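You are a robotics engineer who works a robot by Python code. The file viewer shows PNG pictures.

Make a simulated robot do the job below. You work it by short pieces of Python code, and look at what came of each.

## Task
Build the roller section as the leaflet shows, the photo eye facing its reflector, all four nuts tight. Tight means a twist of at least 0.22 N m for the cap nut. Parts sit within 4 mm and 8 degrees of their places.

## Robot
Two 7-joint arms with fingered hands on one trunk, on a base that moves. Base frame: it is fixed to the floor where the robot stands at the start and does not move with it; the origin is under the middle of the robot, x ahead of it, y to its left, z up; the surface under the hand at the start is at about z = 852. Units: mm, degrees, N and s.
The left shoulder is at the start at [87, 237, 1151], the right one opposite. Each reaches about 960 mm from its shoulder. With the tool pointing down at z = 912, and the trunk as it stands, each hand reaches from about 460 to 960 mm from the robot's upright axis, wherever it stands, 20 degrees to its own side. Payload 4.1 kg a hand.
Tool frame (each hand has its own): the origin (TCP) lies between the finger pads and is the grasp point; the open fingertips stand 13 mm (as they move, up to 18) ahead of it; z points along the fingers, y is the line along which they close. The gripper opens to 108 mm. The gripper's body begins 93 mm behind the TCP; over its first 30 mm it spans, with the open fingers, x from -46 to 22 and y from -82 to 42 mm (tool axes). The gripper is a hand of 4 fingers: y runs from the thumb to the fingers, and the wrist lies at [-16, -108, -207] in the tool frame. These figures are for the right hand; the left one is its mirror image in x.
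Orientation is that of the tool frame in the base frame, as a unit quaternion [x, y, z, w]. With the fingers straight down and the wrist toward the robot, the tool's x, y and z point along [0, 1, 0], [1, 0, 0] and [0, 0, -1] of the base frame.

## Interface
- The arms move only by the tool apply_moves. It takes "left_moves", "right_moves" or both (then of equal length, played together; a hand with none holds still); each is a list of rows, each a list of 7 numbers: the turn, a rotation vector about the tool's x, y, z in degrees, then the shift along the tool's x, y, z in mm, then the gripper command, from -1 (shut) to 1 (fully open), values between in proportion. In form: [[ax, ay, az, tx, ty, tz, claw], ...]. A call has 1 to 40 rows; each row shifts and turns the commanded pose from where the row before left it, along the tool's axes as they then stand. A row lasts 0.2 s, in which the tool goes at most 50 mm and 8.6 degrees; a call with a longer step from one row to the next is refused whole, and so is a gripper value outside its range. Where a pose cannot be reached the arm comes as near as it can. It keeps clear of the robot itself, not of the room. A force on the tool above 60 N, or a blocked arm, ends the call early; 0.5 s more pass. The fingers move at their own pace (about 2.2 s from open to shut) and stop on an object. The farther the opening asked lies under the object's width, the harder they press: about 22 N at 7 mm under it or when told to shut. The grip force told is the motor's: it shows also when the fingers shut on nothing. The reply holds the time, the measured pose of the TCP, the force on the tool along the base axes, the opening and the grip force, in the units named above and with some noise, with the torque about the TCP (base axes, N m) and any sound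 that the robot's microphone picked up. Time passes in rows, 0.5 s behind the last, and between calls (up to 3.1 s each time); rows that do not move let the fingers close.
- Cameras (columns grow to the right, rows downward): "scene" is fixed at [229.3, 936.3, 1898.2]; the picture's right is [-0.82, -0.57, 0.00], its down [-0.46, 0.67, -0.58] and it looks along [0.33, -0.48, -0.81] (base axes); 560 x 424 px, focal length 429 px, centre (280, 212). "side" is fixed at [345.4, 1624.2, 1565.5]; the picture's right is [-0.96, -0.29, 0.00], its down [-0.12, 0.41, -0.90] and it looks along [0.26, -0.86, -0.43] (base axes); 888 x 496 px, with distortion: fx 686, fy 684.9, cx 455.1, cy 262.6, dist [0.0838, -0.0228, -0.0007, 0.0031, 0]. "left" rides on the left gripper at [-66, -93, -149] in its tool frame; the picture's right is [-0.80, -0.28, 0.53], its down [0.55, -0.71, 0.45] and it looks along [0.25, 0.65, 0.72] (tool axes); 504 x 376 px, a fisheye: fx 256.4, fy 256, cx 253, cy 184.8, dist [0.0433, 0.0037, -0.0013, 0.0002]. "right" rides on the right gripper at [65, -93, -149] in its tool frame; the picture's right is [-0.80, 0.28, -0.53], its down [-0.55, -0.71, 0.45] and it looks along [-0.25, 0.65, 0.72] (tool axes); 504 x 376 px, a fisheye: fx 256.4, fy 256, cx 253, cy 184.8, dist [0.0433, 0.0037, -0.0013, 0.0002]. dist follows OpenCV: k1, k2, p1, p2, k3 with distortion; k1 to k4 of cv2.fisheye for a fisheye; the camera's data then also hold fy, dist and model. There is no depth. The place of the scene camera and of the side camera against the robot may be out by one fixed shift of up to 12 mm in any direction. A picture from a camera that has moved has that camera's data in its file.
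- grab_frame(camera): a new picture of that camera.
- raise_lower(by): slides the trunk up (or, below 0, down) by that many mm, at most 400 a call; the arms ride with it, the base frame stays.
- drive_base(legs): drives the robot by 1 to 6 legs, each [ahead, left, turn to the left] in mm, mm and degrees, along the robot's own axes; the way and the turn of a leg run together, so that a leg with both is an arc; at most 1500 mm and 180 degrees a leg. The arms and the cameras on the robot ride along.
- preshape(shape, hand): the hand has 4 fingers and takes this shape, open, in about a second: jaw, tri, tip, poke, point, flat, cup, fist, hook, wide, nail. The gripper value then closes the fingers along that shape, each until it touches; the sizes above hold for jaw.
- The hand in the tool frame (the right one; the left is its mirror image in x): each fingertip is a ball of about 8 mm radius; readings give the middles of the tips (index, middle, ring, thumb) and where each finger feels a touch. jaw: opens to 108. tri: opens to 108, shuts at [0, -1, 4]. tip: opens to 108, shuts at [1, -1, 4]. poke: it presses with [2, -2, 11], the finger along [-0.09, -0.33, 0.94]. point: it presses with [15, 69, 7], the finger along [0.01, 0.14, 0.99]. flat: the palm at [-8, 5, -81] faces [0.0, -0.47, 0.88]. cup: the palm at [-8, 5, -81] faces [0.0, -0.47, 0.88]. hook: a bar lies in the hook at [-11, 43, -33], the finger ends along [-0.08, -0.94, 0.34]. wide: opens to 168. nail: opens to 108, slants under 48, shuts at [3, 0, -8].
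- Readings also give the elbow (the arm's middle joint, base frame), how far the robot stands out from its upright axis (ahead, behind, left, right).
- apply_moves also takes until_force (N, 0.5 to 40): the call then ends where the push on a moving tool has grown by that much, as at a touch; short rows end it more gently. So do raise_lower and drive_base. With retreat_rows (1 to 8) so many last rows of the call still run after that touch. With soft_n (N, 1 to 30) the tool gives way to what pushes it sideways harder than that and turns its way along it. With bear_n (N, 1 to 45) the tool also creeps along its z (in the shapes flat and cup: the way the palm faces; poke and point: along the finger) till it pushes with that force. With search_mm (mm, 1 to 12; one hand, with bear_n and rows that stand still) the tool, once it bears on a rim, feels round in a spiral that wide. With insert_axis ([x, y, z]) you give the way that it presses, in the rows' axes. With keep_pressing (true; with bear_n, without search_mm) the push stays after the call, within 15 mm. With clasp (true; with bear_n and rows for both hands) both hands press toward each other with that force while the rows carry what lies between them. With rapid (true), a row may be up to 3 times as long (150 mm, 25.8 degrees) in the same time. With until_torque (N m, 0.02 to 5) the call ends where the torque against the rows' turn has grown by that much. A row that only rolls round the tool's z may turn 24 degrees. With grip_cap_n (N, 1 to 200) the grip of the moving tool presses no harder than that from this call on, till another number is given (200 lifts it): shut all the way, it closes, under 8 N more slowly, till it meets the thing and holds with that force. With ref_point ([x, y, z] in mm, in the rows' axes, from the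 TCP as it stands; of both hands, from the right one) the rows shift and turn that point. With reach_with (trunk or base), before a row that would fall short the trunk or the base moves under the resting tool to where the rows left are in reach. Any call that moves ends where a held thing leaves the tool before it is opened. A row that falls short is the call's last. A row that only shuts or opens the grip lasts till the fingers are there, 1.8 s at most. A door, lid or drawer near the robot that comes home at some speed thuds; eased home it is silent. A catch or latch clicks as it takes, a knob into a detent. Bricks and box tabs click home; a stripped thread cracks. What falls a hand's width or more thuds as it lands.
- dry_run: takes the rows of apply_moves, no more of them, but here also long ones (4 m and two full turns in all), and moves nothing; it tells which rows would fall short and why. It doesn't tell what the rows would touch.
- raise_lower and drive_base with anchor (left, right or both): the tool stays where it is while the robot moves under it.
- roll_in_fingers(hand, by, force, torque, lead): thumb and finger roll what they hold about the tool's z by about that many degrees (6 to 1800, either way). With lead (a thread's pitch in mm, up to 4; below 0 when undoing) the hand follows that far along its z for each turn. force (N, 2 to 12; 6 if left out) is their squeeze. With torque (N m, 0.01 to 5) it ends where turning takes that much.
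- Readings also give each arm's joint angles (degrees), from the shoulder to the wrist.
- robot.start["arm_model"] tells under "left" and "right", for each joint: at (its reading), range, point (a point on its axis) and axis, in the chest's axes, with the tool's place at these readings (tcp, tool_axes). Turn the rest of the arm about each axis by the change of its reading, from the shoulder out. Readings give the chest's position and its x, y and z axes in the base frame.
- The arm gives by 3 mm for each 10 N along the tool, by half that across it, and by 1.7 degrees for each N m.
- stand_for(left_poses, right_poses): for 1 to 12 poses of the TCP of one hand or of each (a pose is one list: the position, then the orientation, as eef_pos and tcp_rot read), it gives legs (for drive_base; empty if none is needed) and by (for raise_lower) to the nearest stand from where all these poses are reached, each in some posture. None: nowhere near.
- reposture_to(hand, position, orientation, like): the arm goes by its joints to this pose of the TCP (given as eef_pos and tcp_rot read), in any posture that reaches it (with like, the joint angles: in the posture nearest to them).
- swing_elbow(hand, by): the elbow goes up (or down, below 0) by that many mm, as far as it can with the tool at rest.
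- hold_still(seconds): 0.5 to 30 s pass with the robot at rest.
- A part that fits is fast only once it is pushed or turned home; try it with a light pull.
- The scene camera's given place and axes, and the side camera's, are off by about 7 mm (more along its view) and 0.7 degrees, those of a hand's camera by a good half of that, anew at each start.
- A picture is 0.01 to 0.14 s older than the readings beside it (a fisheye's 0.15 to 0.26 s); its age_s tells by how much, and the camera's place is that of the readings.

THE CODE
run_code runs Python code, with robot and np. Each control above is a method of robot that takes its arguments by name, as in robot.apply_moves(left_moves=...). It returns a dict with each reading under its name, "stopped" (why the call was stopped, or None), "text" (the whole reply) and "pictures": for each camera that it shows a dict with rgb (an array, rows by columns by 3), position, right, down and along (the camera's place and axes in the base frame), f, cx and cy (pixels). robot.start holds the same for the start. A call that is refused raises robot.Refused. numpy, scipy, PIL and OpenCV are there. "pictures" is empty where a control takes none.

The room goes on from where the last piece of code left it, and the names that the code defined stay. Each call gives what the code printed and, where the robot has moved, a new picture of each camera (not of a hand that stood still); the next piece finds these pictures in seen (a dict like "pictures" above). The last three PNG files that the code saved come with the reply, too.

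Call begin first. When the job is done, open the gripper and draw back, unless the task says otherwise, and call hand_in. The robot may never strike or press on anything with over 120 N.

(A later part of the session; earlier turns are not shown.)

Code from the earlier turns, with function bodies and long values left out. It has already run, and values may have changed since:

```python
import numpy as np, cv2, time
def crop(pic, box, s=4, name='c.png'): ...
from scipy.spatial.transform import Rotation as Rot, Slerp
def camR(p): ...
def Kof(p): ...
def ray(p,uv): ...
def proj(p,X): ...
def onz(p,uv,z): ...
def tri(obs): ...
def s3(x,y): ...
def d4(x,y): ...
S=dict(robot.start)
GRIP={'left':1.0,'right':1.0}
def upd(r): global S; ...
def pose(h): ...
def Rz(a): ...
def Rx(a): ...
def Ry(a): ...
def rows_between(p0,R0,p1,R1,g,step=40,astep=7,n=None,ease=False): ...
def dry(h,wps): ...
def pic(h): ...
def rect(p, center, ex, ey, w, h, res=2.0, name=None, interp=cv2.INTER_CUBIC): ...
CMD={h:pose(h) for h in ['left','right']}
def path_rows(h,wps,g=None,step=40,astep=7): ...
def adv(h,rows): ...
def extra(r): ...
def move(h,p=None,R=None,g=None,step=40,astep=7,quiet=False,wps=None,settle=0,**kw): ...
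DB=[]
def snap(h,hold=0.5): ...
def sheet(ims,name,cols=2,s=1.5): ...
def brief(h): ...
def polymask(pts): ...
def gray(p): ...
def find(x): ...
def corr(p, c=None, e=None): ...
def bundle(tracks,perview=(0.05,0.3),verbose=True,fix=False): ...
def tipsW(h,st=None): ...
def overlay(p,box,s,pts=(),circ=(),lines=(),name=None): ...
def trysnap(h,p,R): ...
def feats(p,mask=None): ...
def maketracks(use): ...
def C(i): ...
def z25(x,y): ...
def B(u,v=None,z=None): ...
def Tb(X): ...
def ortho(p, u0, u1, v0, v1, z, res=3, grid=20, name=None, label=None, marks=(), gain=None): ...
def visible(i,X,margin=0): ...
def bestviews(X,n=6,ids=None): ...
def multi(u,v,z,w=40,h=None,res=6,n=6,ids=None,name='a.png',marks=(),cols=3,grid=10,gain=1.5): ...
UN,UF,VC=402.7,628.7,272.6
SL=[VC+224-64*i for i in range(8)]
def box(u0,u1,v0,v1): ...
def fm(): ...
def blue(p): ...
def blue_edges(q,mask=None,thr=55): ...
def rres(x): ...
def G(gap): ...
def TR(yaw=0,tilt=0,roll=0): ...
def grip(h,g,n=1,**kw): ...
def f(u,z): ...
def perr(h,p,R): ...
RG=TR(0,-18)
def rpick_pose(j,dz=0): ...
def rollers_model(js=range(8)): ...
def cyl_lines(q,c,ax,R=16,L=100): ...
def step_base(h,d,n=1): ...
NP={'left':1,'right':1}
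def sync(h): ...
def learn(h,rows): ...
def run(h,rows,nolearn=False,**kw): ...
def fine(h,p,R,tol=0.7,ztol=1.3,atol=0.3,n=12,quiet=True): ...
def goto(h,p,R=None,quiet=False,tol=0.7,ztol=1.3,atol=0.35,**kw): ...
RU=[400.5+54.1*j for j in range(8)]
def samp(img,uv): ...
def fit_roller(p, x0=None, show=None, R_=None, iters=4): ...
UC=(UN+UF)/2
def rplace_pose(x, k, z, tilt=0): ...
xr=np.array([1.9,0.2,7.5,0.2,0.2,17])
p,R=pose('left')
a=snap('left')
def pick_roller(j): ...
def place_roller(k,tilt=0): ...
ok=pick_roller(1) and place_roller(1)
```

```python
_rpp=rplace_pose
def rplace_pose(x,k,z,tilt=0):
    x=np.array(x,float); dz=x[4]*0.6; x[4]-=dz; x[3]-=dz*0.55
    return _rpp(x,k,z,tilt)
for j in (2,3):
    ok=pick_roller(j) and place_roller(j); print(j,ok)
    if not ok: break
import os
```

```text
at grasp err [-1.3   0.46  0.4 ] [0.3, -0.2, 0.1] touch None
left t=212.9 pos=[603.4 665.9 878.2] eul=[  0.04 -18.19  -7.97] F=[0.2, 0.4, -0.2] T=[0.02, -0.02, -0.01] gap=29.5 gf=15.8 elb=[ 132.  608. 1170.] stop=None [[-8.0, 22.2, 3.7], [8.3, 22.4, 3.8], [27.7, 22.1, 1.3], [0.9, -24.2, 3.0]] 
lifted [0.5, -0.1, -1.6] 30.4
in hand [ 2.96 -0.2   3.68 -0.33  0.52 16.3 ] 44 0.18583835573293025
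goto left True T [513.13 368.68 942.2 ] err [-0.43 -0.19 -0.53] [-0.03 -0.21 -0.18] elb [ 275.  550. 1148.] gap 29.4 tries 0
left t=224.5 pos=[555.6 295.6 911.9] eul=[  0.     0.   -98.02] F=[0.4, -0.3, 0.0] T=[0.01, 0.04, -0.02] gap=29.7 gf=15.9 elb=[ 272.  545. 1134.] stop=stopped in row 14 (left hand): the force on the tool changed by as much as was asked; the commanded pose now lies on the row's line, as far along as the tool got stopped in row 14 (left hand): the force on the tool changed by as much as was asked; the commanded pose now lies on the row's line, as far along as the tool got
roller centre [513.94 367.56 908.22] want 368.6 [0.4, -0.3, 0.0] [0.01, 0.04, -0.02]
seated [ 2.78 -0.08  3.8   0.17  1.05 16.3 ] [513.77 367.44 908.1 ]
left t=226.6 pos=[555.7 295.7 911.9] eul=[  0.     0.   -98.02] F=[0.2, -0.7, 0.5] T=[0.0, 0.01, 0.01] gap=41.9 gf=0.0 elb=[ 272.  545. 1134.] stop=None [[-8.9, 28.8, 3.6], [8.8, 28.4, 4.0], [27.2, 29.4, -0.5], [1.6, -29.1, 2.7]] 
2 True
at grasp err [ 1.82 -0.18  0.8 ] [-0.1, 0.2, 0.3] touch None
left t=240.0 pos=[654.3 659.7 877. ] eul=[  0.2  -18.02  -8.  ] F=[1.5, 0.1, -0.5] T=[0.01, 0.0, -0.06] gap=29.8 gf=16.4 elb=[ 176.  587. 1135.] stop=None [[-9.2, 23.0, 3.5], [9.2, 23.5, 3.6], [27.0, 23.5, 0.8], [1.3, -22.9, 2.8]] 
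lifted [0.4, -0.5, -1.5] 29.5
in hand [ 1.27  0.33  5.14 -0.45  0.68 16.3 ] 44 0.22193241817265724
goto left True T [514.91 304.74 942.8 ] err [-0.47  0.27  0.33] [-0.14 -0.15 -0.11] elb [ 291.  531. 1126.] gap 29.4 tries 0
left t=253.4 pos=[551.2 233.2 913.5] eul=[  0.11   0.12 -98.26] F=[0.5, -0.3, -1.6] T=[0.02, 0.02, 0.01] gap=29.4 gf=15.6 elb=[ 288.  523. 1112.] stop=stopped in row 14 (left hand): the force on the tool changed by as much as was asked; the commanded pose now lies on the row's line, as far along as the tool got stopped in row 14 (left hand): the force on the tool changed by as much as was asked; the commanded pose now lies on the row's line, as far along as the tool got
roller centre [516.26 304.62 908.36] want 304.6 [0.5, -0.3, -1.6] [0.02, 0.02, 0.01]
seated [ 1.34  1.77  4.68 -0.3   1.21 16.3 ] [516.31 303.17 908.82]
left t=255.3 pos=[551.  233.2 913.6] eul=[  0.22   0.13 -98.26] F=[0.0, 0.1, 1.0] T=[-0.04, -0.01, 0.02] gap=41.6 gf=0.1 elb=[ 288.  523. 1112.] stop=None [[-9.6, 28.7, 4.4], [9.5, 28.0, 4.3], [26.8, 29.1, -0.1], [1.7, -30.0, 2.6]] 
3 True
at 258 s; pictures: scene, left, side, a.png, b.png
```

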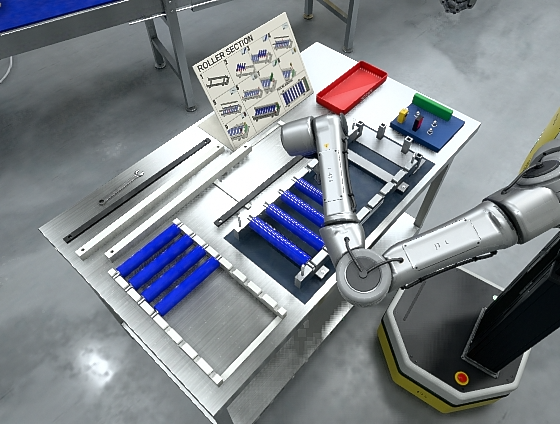

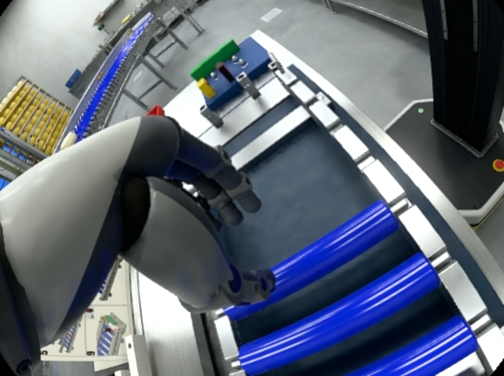

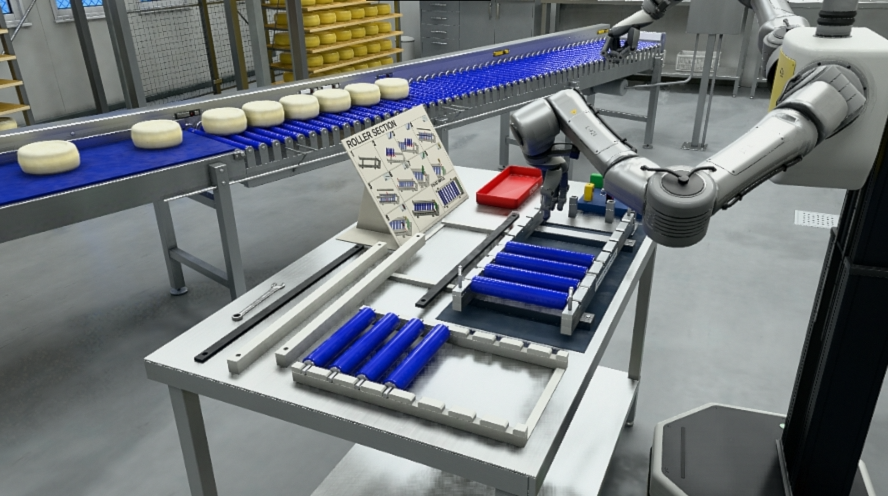

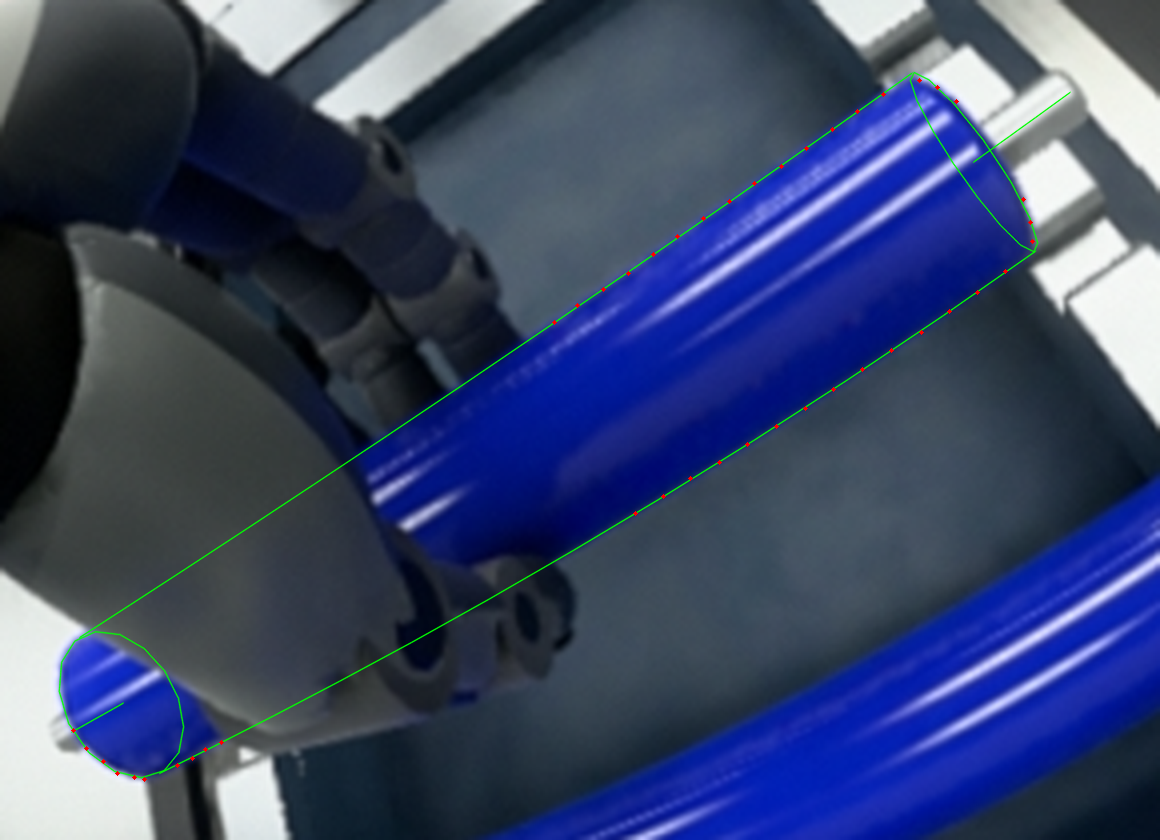

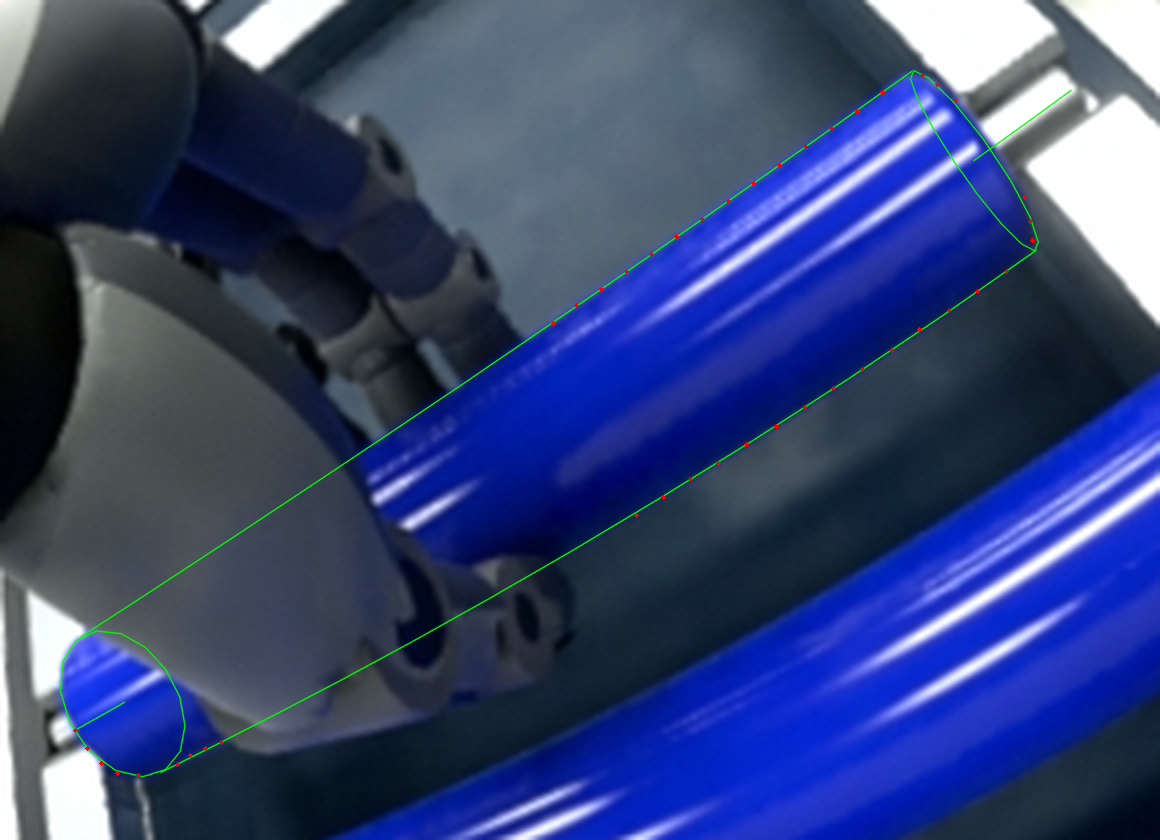

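```python
move('left',B(516,450,1080),TR(-40),quiet=True)
tgt=B(5,170,0); x,y,hd=S['robot x, y, heading']
r=upd(robot.drive_base(legs=[[float(tgt[0]-x),float(tgt[1]-y),0],[0,0,-7.7]])); sync('left'); sync('right'); print(S['robot x, y, heading'],extra(r),brief('left'))
move('left',B(516,430,1060),TR(-40),quiet=True)
a=snap('left')
ortho(corr(a),300,660,-60,570,915,2.4,gain=1.3,marks=fm(),name='a.png',grid=40)
for j in (4,7):
    print(dry('left',[(B(600,690,1020),TR(-20,-10)),(rpick_pose(j,60),RG),(rpick_pose(j,0),RG),(rpick_pose(j,120),None),(B(516,690,1030),TR(-30,-5)),(B(516,400,1030),TR(-90)),(B(516,SL[j],1000),None),(B(516,SL[j],909),None)]))
```

```text
[22.9, 164.6, -7.6]  left t=262.2 pos=[ 641.9  462.5 1078.2] eul=[  0.26  -0.32 -55.81] F=[0.4, 0.3, -0.7] T=[-0.01, 0.01, 0.0] gap=41.6 gf=0.0 elb=[ 297.  738. 1234.] stop=None
every row is in reach
left fingertips at the last pose, as now bent (base frame): [[530.0, 140.0, 906.0], [548.0, 138.0, 905.0], [565.0, 136.0, 910.0], [549.0, 197.0, 907.0]]
every row is in reach
left fingertips at the last pose, as now bent (base frame): [[504.0, -50.0, 907.0], [522.0, -52.0, 906.0], [539.0, -55.0, 911.0], [523.0, 7.0, 908.0]]
at 264 s; pictures: scene, right, left, side, a.png
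```

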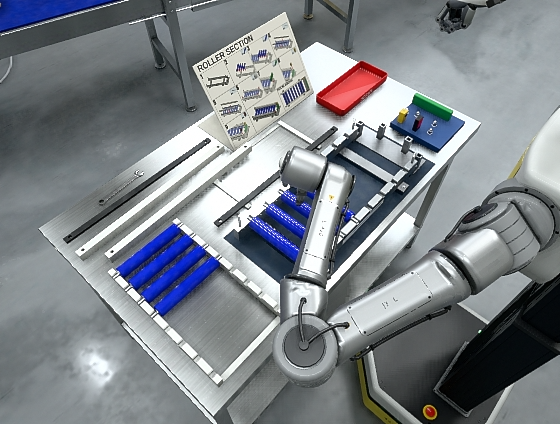

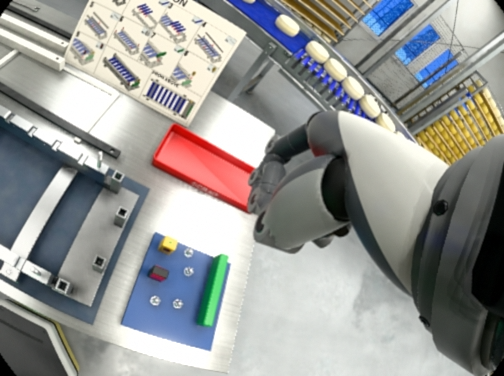

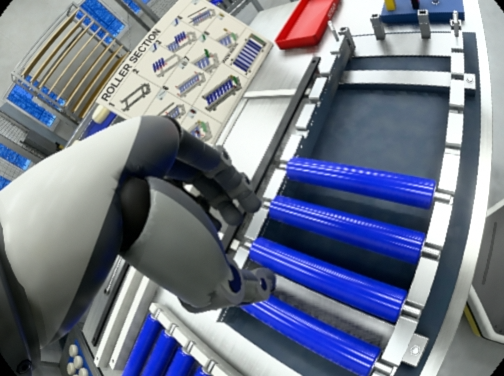

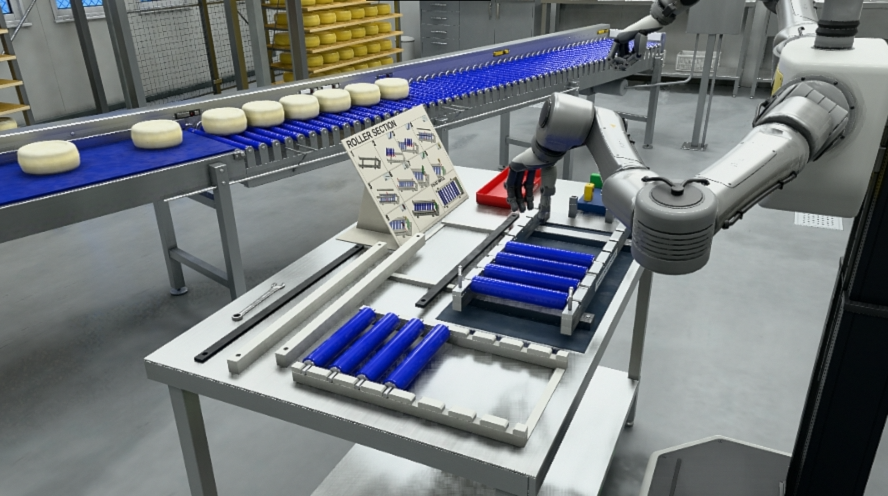

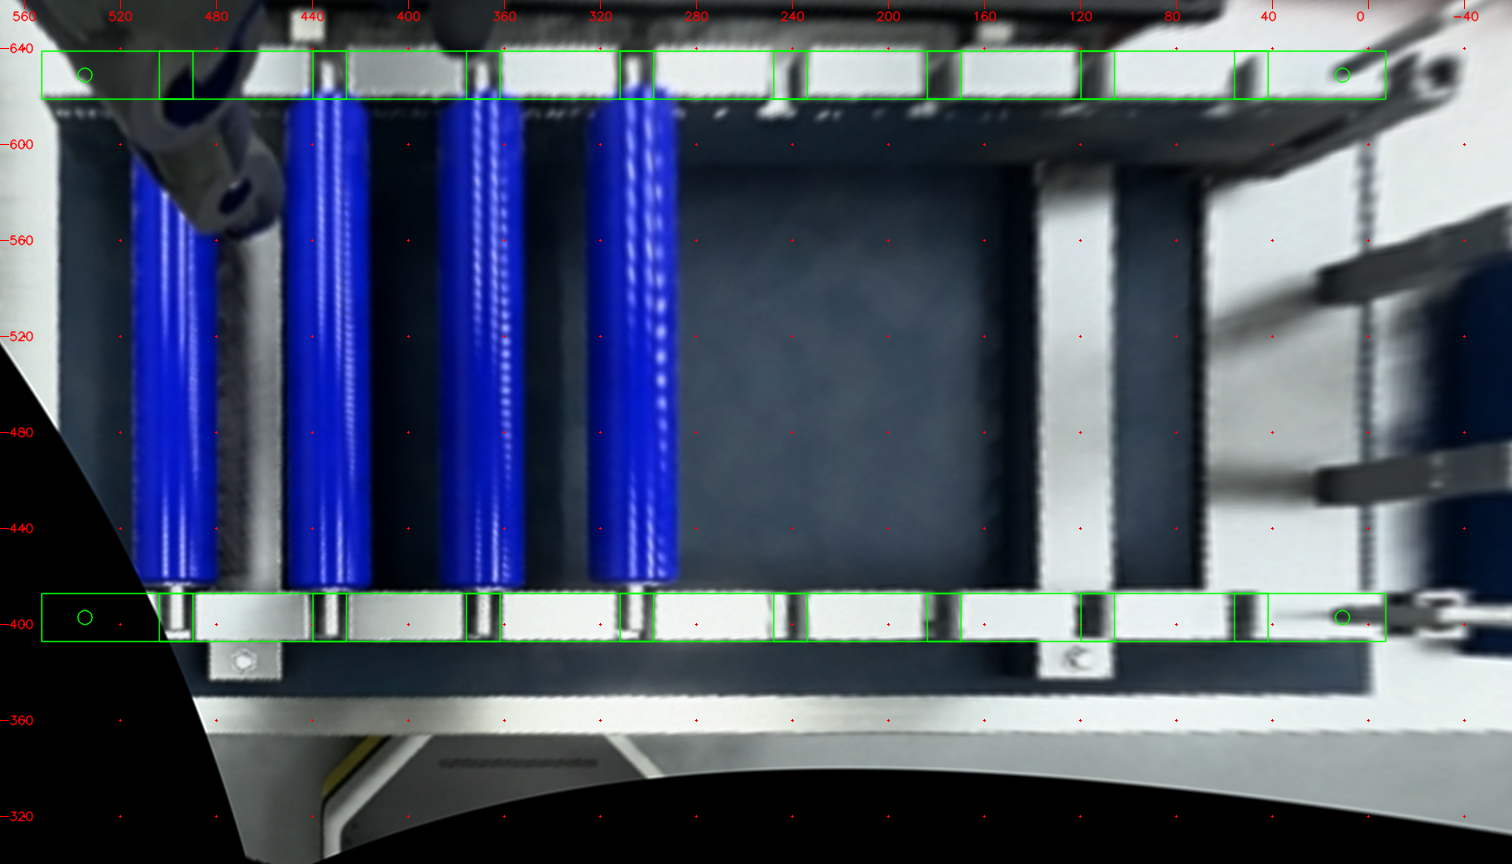

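```python
def elbow_up(h,zmin=1150):
    z=S[h+'_elbow'][2]
    if z<zmin:
        r=upd(robot.swing_elbow(hand=h,by=float(zmin-z+20))); print('elbow',z,'->',S[h+'_elbow'],extra(r)); NP[h]=min(NP[h],2)
def place_roller(k,tilt=0):
    h='left'
    r=move(h,wps=[(B(516,690,1030),TR(-30,-5)),(B(516,max(SL[k],400),1030),TR(-90,tilt)),(B(516,SL[k],1020),None)],step=35,astep=6,quiet=True)
    if r['stopped']: return False
    elbow_up(h,1150)
    r=move(h,B(516,SL[k],965),quiet=True)
    a=snap(h); x,n,e=fit_roller(a,[2,0,5,0,0,17.2],R_=17.3); print('in hand',x,n,e)
    if n<30 or e>0.45 or abs(x[0]-2)>6 or abs(x[3])>3 or abs(x[4])>4: return False
    goto(h,*rplace_pose(x,k,938,tilt),tol=0.8)
    r=run(h,path_rows(h,[rplace_pose(x,k,901,tilt)],step=2.5),until_force=4)
    p,R=pose(h); c=Tb(p+R.apply(x[:3])); print('roller centre',c,'want',SL[k],S['left_wrist_force'],S['left_ft_torque'],S['left_elbow'])
    a=snap(h); x2,n,e=fit_roller(a,x,show='b.png',R_=17.3); c=Tb(p+R.apply(x2[:3])); print('seated',x2,c)
    if not (905.5<c[2]<912) or not r['stopped'] or abs(x2[4]-x[4])>2.5: return False
    grip(h,G(42),2)
    move(h,CMD[h][0]+[0,0,40],step=8,quiet=True)
    move(h,CMD[h][0]+[0,0,65],quiet=True)
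    return True
for j in (4,5):
    ok=pick_roller(j) and place_roller(j); print(j,ok)
    if not ok: break
```

```text
at grasp err [ 0.11 -0.06 -0.6 ] [0.1, -1.0, 0.5] touch None
left t=271.3 pos=[709.4 651.9 878.6] eul=[  0.1  -17.93  -7.89] F=[1.5, -0.4, 0.0] T=[0.05, 0.0, -0.06] gap=29.7 gf=16.1 elb=[ 207.  722. 1077.] stop=None [[-7.8, 21.9, 3.4], [9.4, 21.7, 4.9], [27.1, 21.9, 0.1], [1.3, -23.8, 3.0]] 
lifted [0.3, 0.2, -1.3] 29.4
elbow 1127.1 -> [450.8, 591.2, 1171.5] 
in hand [ 3.89 -1.23  2.94 -0.31  2.04 16.3 ] 43 0.08152752593534127
goto left True T [511.31 239.57 942.1 ] err [ 0.42 -0.19 -1.21] [-0.04  0.22 -0.2 ] elb [ 435.  592. 1126.] gap 30.1 tries 3
roller centre [516.96 240.14 909.22] want 240.60000000000002 [-0.3, 1.6, -1.0] [0.02, 0.04, 0.08] [427.1, 591.5, 1112.3]
seated [ 3.78 -0.21  4.33 -0.48  1.83 16.3 ] [516.85 239.13 907.83]
left t=290.2 pos=[538.8 168.  912.5] eul=[  0.91   0.07 -99.06] F=[0.4, 0.1, -0.8] T=[-0.02, -0.03, 0.0] gap=43.3 gf=0.1 elb=[ 427.  592. 1112.] stop=None [[-8.8, 27.7, 2.8], [9.4, 29.3, 4.1], [28.1, 29.3, 0.0], [1.4, -29.3, 1.7]] 
4 True
at grasp err [ 0.63 -0.14  1.3 ] [-0.5, -1.5, 0.2] touch None
left t=301.9 pos=[762.4 644.9 876.8] eul=[  0.12 -17.85  -7.57] F=[0.5, 0.4, -0.6] T=[0.06, -0.02, -0.04] gap=30.7 gf=16.0 elb=[ 261.  714. 1105.] stop=None [[-8.9, 23.5, 4.2], [10.0, 22.6, 3.3], [27.8, 22.6, 1.4], [0.9, -23.0, 2.6]] 
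lifted [0.1, -0.6, -1.7] 30.5
elbow 1142.6 -> [480.6, 542.3, 1169.1] 
in hand [ 3.28  0.84  3.55 -0.35  0.58 16.3 ] 44 0.1196092218224623
goto left True T [512.17 177.22 942.  ] err [ 0.27  0.21 -0.47] [ 0.32 -0.14  0.03] elb [ 461.  545. 1129.] gap 31.0 tries 3
roller centre [515.1  177.51 907.57] want 176.60000000000002 [-1.8, -2.7, -2.1] [0.03, 0.0, -0.02] [457.3, 539.1, 1111.8]
seated [ 3.2   0.21  2.55  0.09  1.19 16.3 ] [515.02 178.14 908.57]
left t=321.2 pos=[531.4 108.7 911.5] eul=[  0.24  -0.1  -98.26] F=[-0.1, 0.3, -0.5] T=[0.01, -0.02, 0.0] gap=42.2 gf=0.0 elb=[ 457.  539. 1112.] stop=None [[-9.1, 27.8, 4.9], [8.9, 27.7, 4.4], [26.7, 28.6, 0.3], [2.3, -28.4, 1.9]] 
5 True
at 323 s; pictures: scene, left, side, b.png
```

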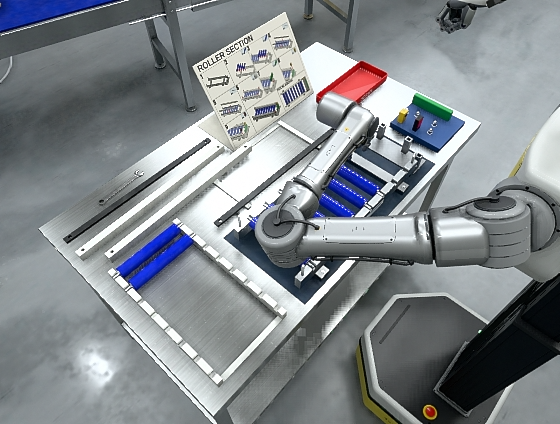

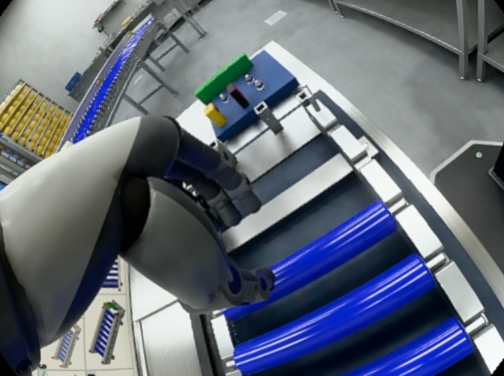

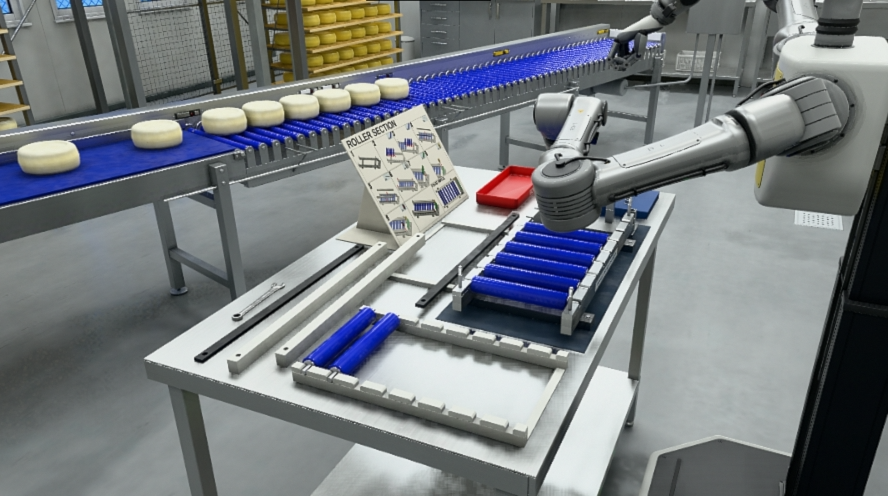

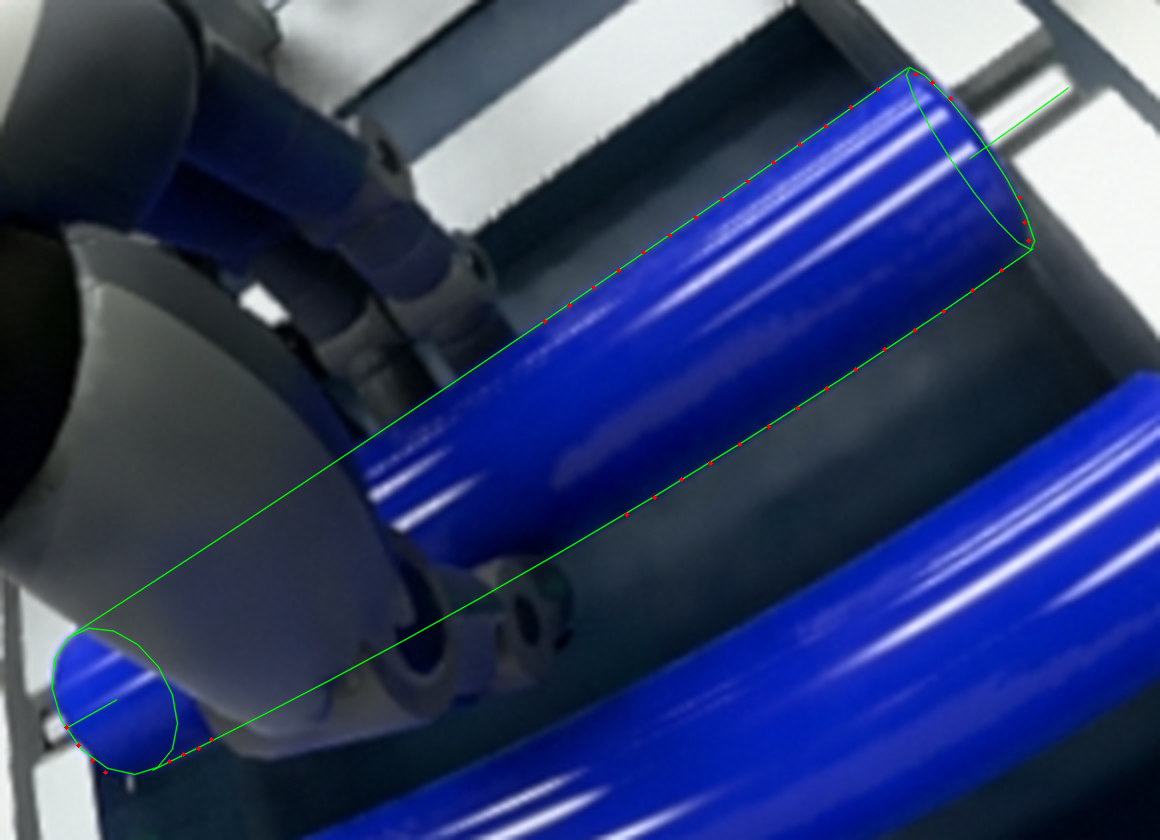

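```python
for j in (6,7):
    ok=pick_roller(j) and place_roller(j); print(j,ok)
    if not ok: break
```

```text
at grasp err [-0.48 -0.03 -1.2 ] [0.8, 0.6, -0.3] touch None
left t=332.6 pos=[817.  637.4 879.1] eul=[  0.04 -17.93  -7.56] F=[-0.1, 0.8, 0.2] T=[-0.05, 0.02, 0.01] gap=28.2 gf=15.5 elb=[ 313.  694. 1107.] stop=None [[-9.6, 22.3, 4.1], [9.7, 21.7, 4.7], [26.7, 21.7, 0.0], [1.1, -23.1, 2.5]] 
lifted [-0.2, 0.6, -2.5] 27.8
elbow 1144.1 -> [500.0, 484.0, 1160.4] 
in hand [ 3.86  0.91  8.02  1.02  1.97 16.3 ] 44 0.21342762060490034
goto left True T [511.73 114.09 946.  ] err [-0.08 -0.61 -0.03] [ 0.06 -0.1   0.01] elb [ 478.  484. 1114.] gap 26.9 tries 8
roller centre [516.86 111.32 910.34] want 112.60000000000002 [-0.2, -2.2, -1.9] [0.01, -0.11, -0.1] [471.7, 486.4, 1097.7]
seated [ 2.44 -1.77  6.33  0.57 -0.03 16.3 ] [515.41 113.99 912.  ]
left t=356.4 pos=[523.5  42.4 917.8] eul=[  0.59  -0.19 -97.23] F=[-0.6, -0.6, -0.1] T=[0.02, -0.01, 0.0] gap=40.1 gf=0.2 elb=[ 470.  485. 1099.] stop=None [[-8.2, 28.9, 4.6], [9.5, 29.0, 5.2], [27.0, 29.7, -0.1], [1.9, -29.0, 2.6]] 
6 True
at grasp err [ 0.02 -0.62 -0.9 ] [0.4, -1.1, 0.0] touch None
left t=368.9 pos=[870.2 630.5 879.4] eul=[ -0.16 -18.04  -7.78] F=[-0.3, 0.6, 0.3] T=[0.06, -0.02, -0.03] gap=28.2 gf=16.1 elb=[ 366.  659. 1106.] stop=None [[-7.8, 21.5, 4.1], [9.6, 21.9, 3.6], [26.5, 21.6, -0.2], [0.6, -24.2, 3.3]] 
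lifted [-0.1, 0.2, -1.4] 27.1
elbow 1136.5 -> [511.5, 422.7, 1170.6] 
in hand [ 0.41 -0.25  6.39  0.54  1.46 16.3 ] 43 0.23880952998686059
goto left True T [514.66  48.39 943.6 ] err [ 0.56 -0.12  0.78] [-0.03  0.11 -0.08] elb [ 499.  426. 1126.] gap 27.9 tries 4
roller centre [516.21  47.56 909.32] want 48.60000000000002 [-1.8, -0.2, 0.0] [0.0, -0.03, -0.03] [491.1, 426.3, 1106.5]
seated [ 1.72 -0.12  7.95  0.02  1.15 16.3 ] [517.54  47.43 907.78]
left t=389.8 pos=[517.4 -22.3 915.7] eul=[  0.69   0.05 -97.57] F=[0.0, 1.2, 0.0] T=[-0.01, -0.02, -0.01] gap=40.3 gf=0.0 elb=[ 491.  427. 1109.] stop=None [[-9.6, 28.9, 4.2], [9.7, 28.8, 4.0], [27.0, 29.0, 0.0], [2.2, -29.6, 3.3]] 
7 True
at 392 s; pictures: scene, left, side, b.png
```

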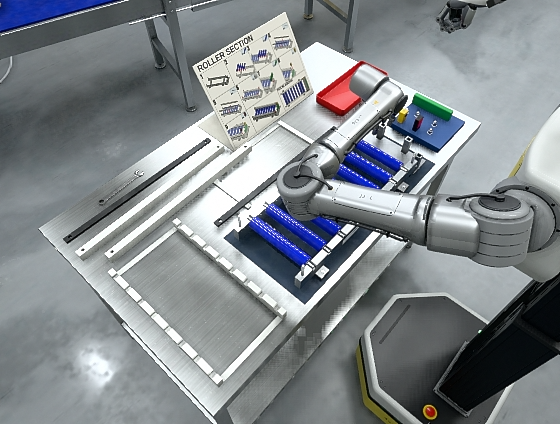

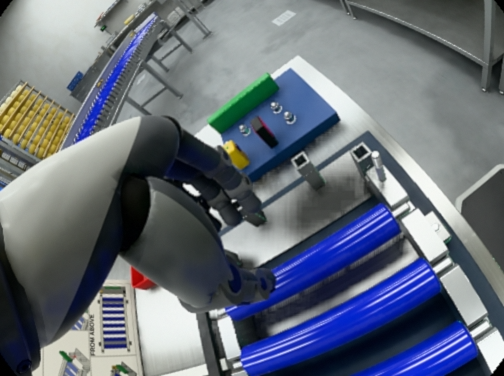

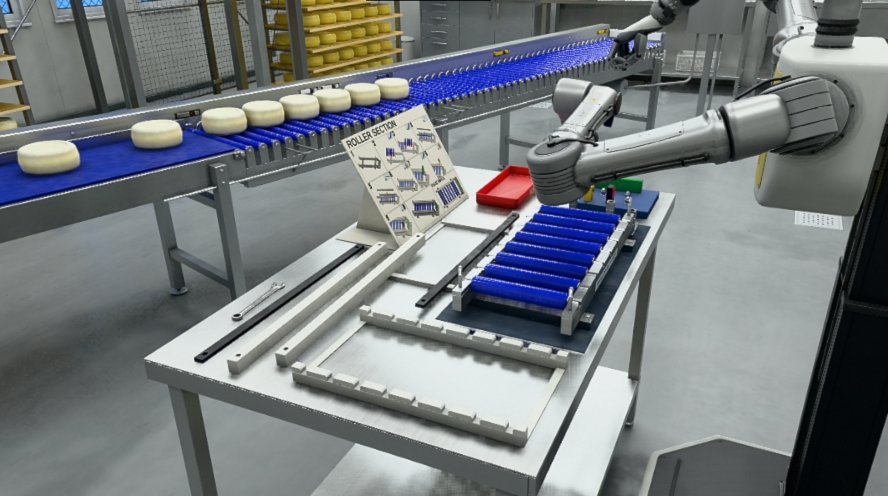

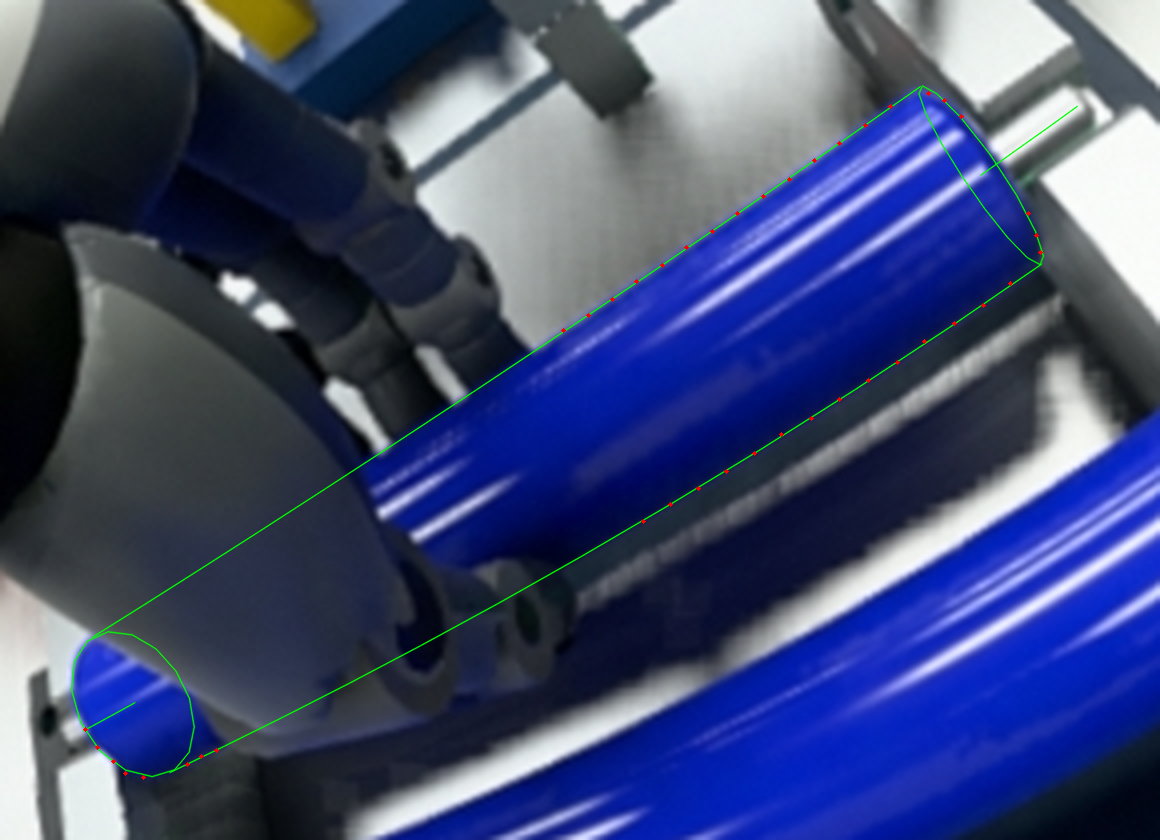

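```python
upd(robot.preshape(shape='fist',hand='left')); GRIP['left']=1
n0=len(DB)
def look(h,p,R,hold=0.6):
    t=dry(h,[(p,R)])
    if not t.startswith('every'): print('skip',Tb(p),t[:230]); return
    move(h,p,R,quiet=True); a=snap(h,hold); print(a['id'],'elb',np.round(S[h+'_elbow'])); return a
a=look('left',B(560,220,1050),TR(-30,10))
a=look('left',B(720,200,1030),TR(0,5))
a=look('left',B(850,420,1040),TR(0,-10))
a=look('left',B(880,640,1030),TR(0,-10))
a=look('left',B(880,860,1030),TR(0,-15))
a=look('left',B(740,680,1020),TR(0,0))
sheet(DB[n0:],'a.png',2,1.5)
sheet([ortho(C(n0),380,660,-20,300,909,3,gain=1.3,marks=fm(),grid=40),ortho(C(n0+1),580,760,-20,300,909,3,gain=1.3,marks=fm(),grid=40)],'b.png',1,1)
```

```text
58 elb [ 490.  528. 1188.]
59 elb [ 514.  439. 1185.]
60 elb [ 486.  544. 1190.]
61 elb [ 472.  580. 1217.]
skip [ 880.  860. 1030.] left hand would fall short: row 2, 3 (row 2: the arm is stretched; short by 49.0 mm and 1.0 degrees; no clear posture reaches the last pose from here; it does with the base 200.0 mm ahead and 0.0 to the left; with reach_with the r
62 elb [ 381.  690. 1240.]
at 406 s; pictures: scene, left, side, a.png, b.png
```

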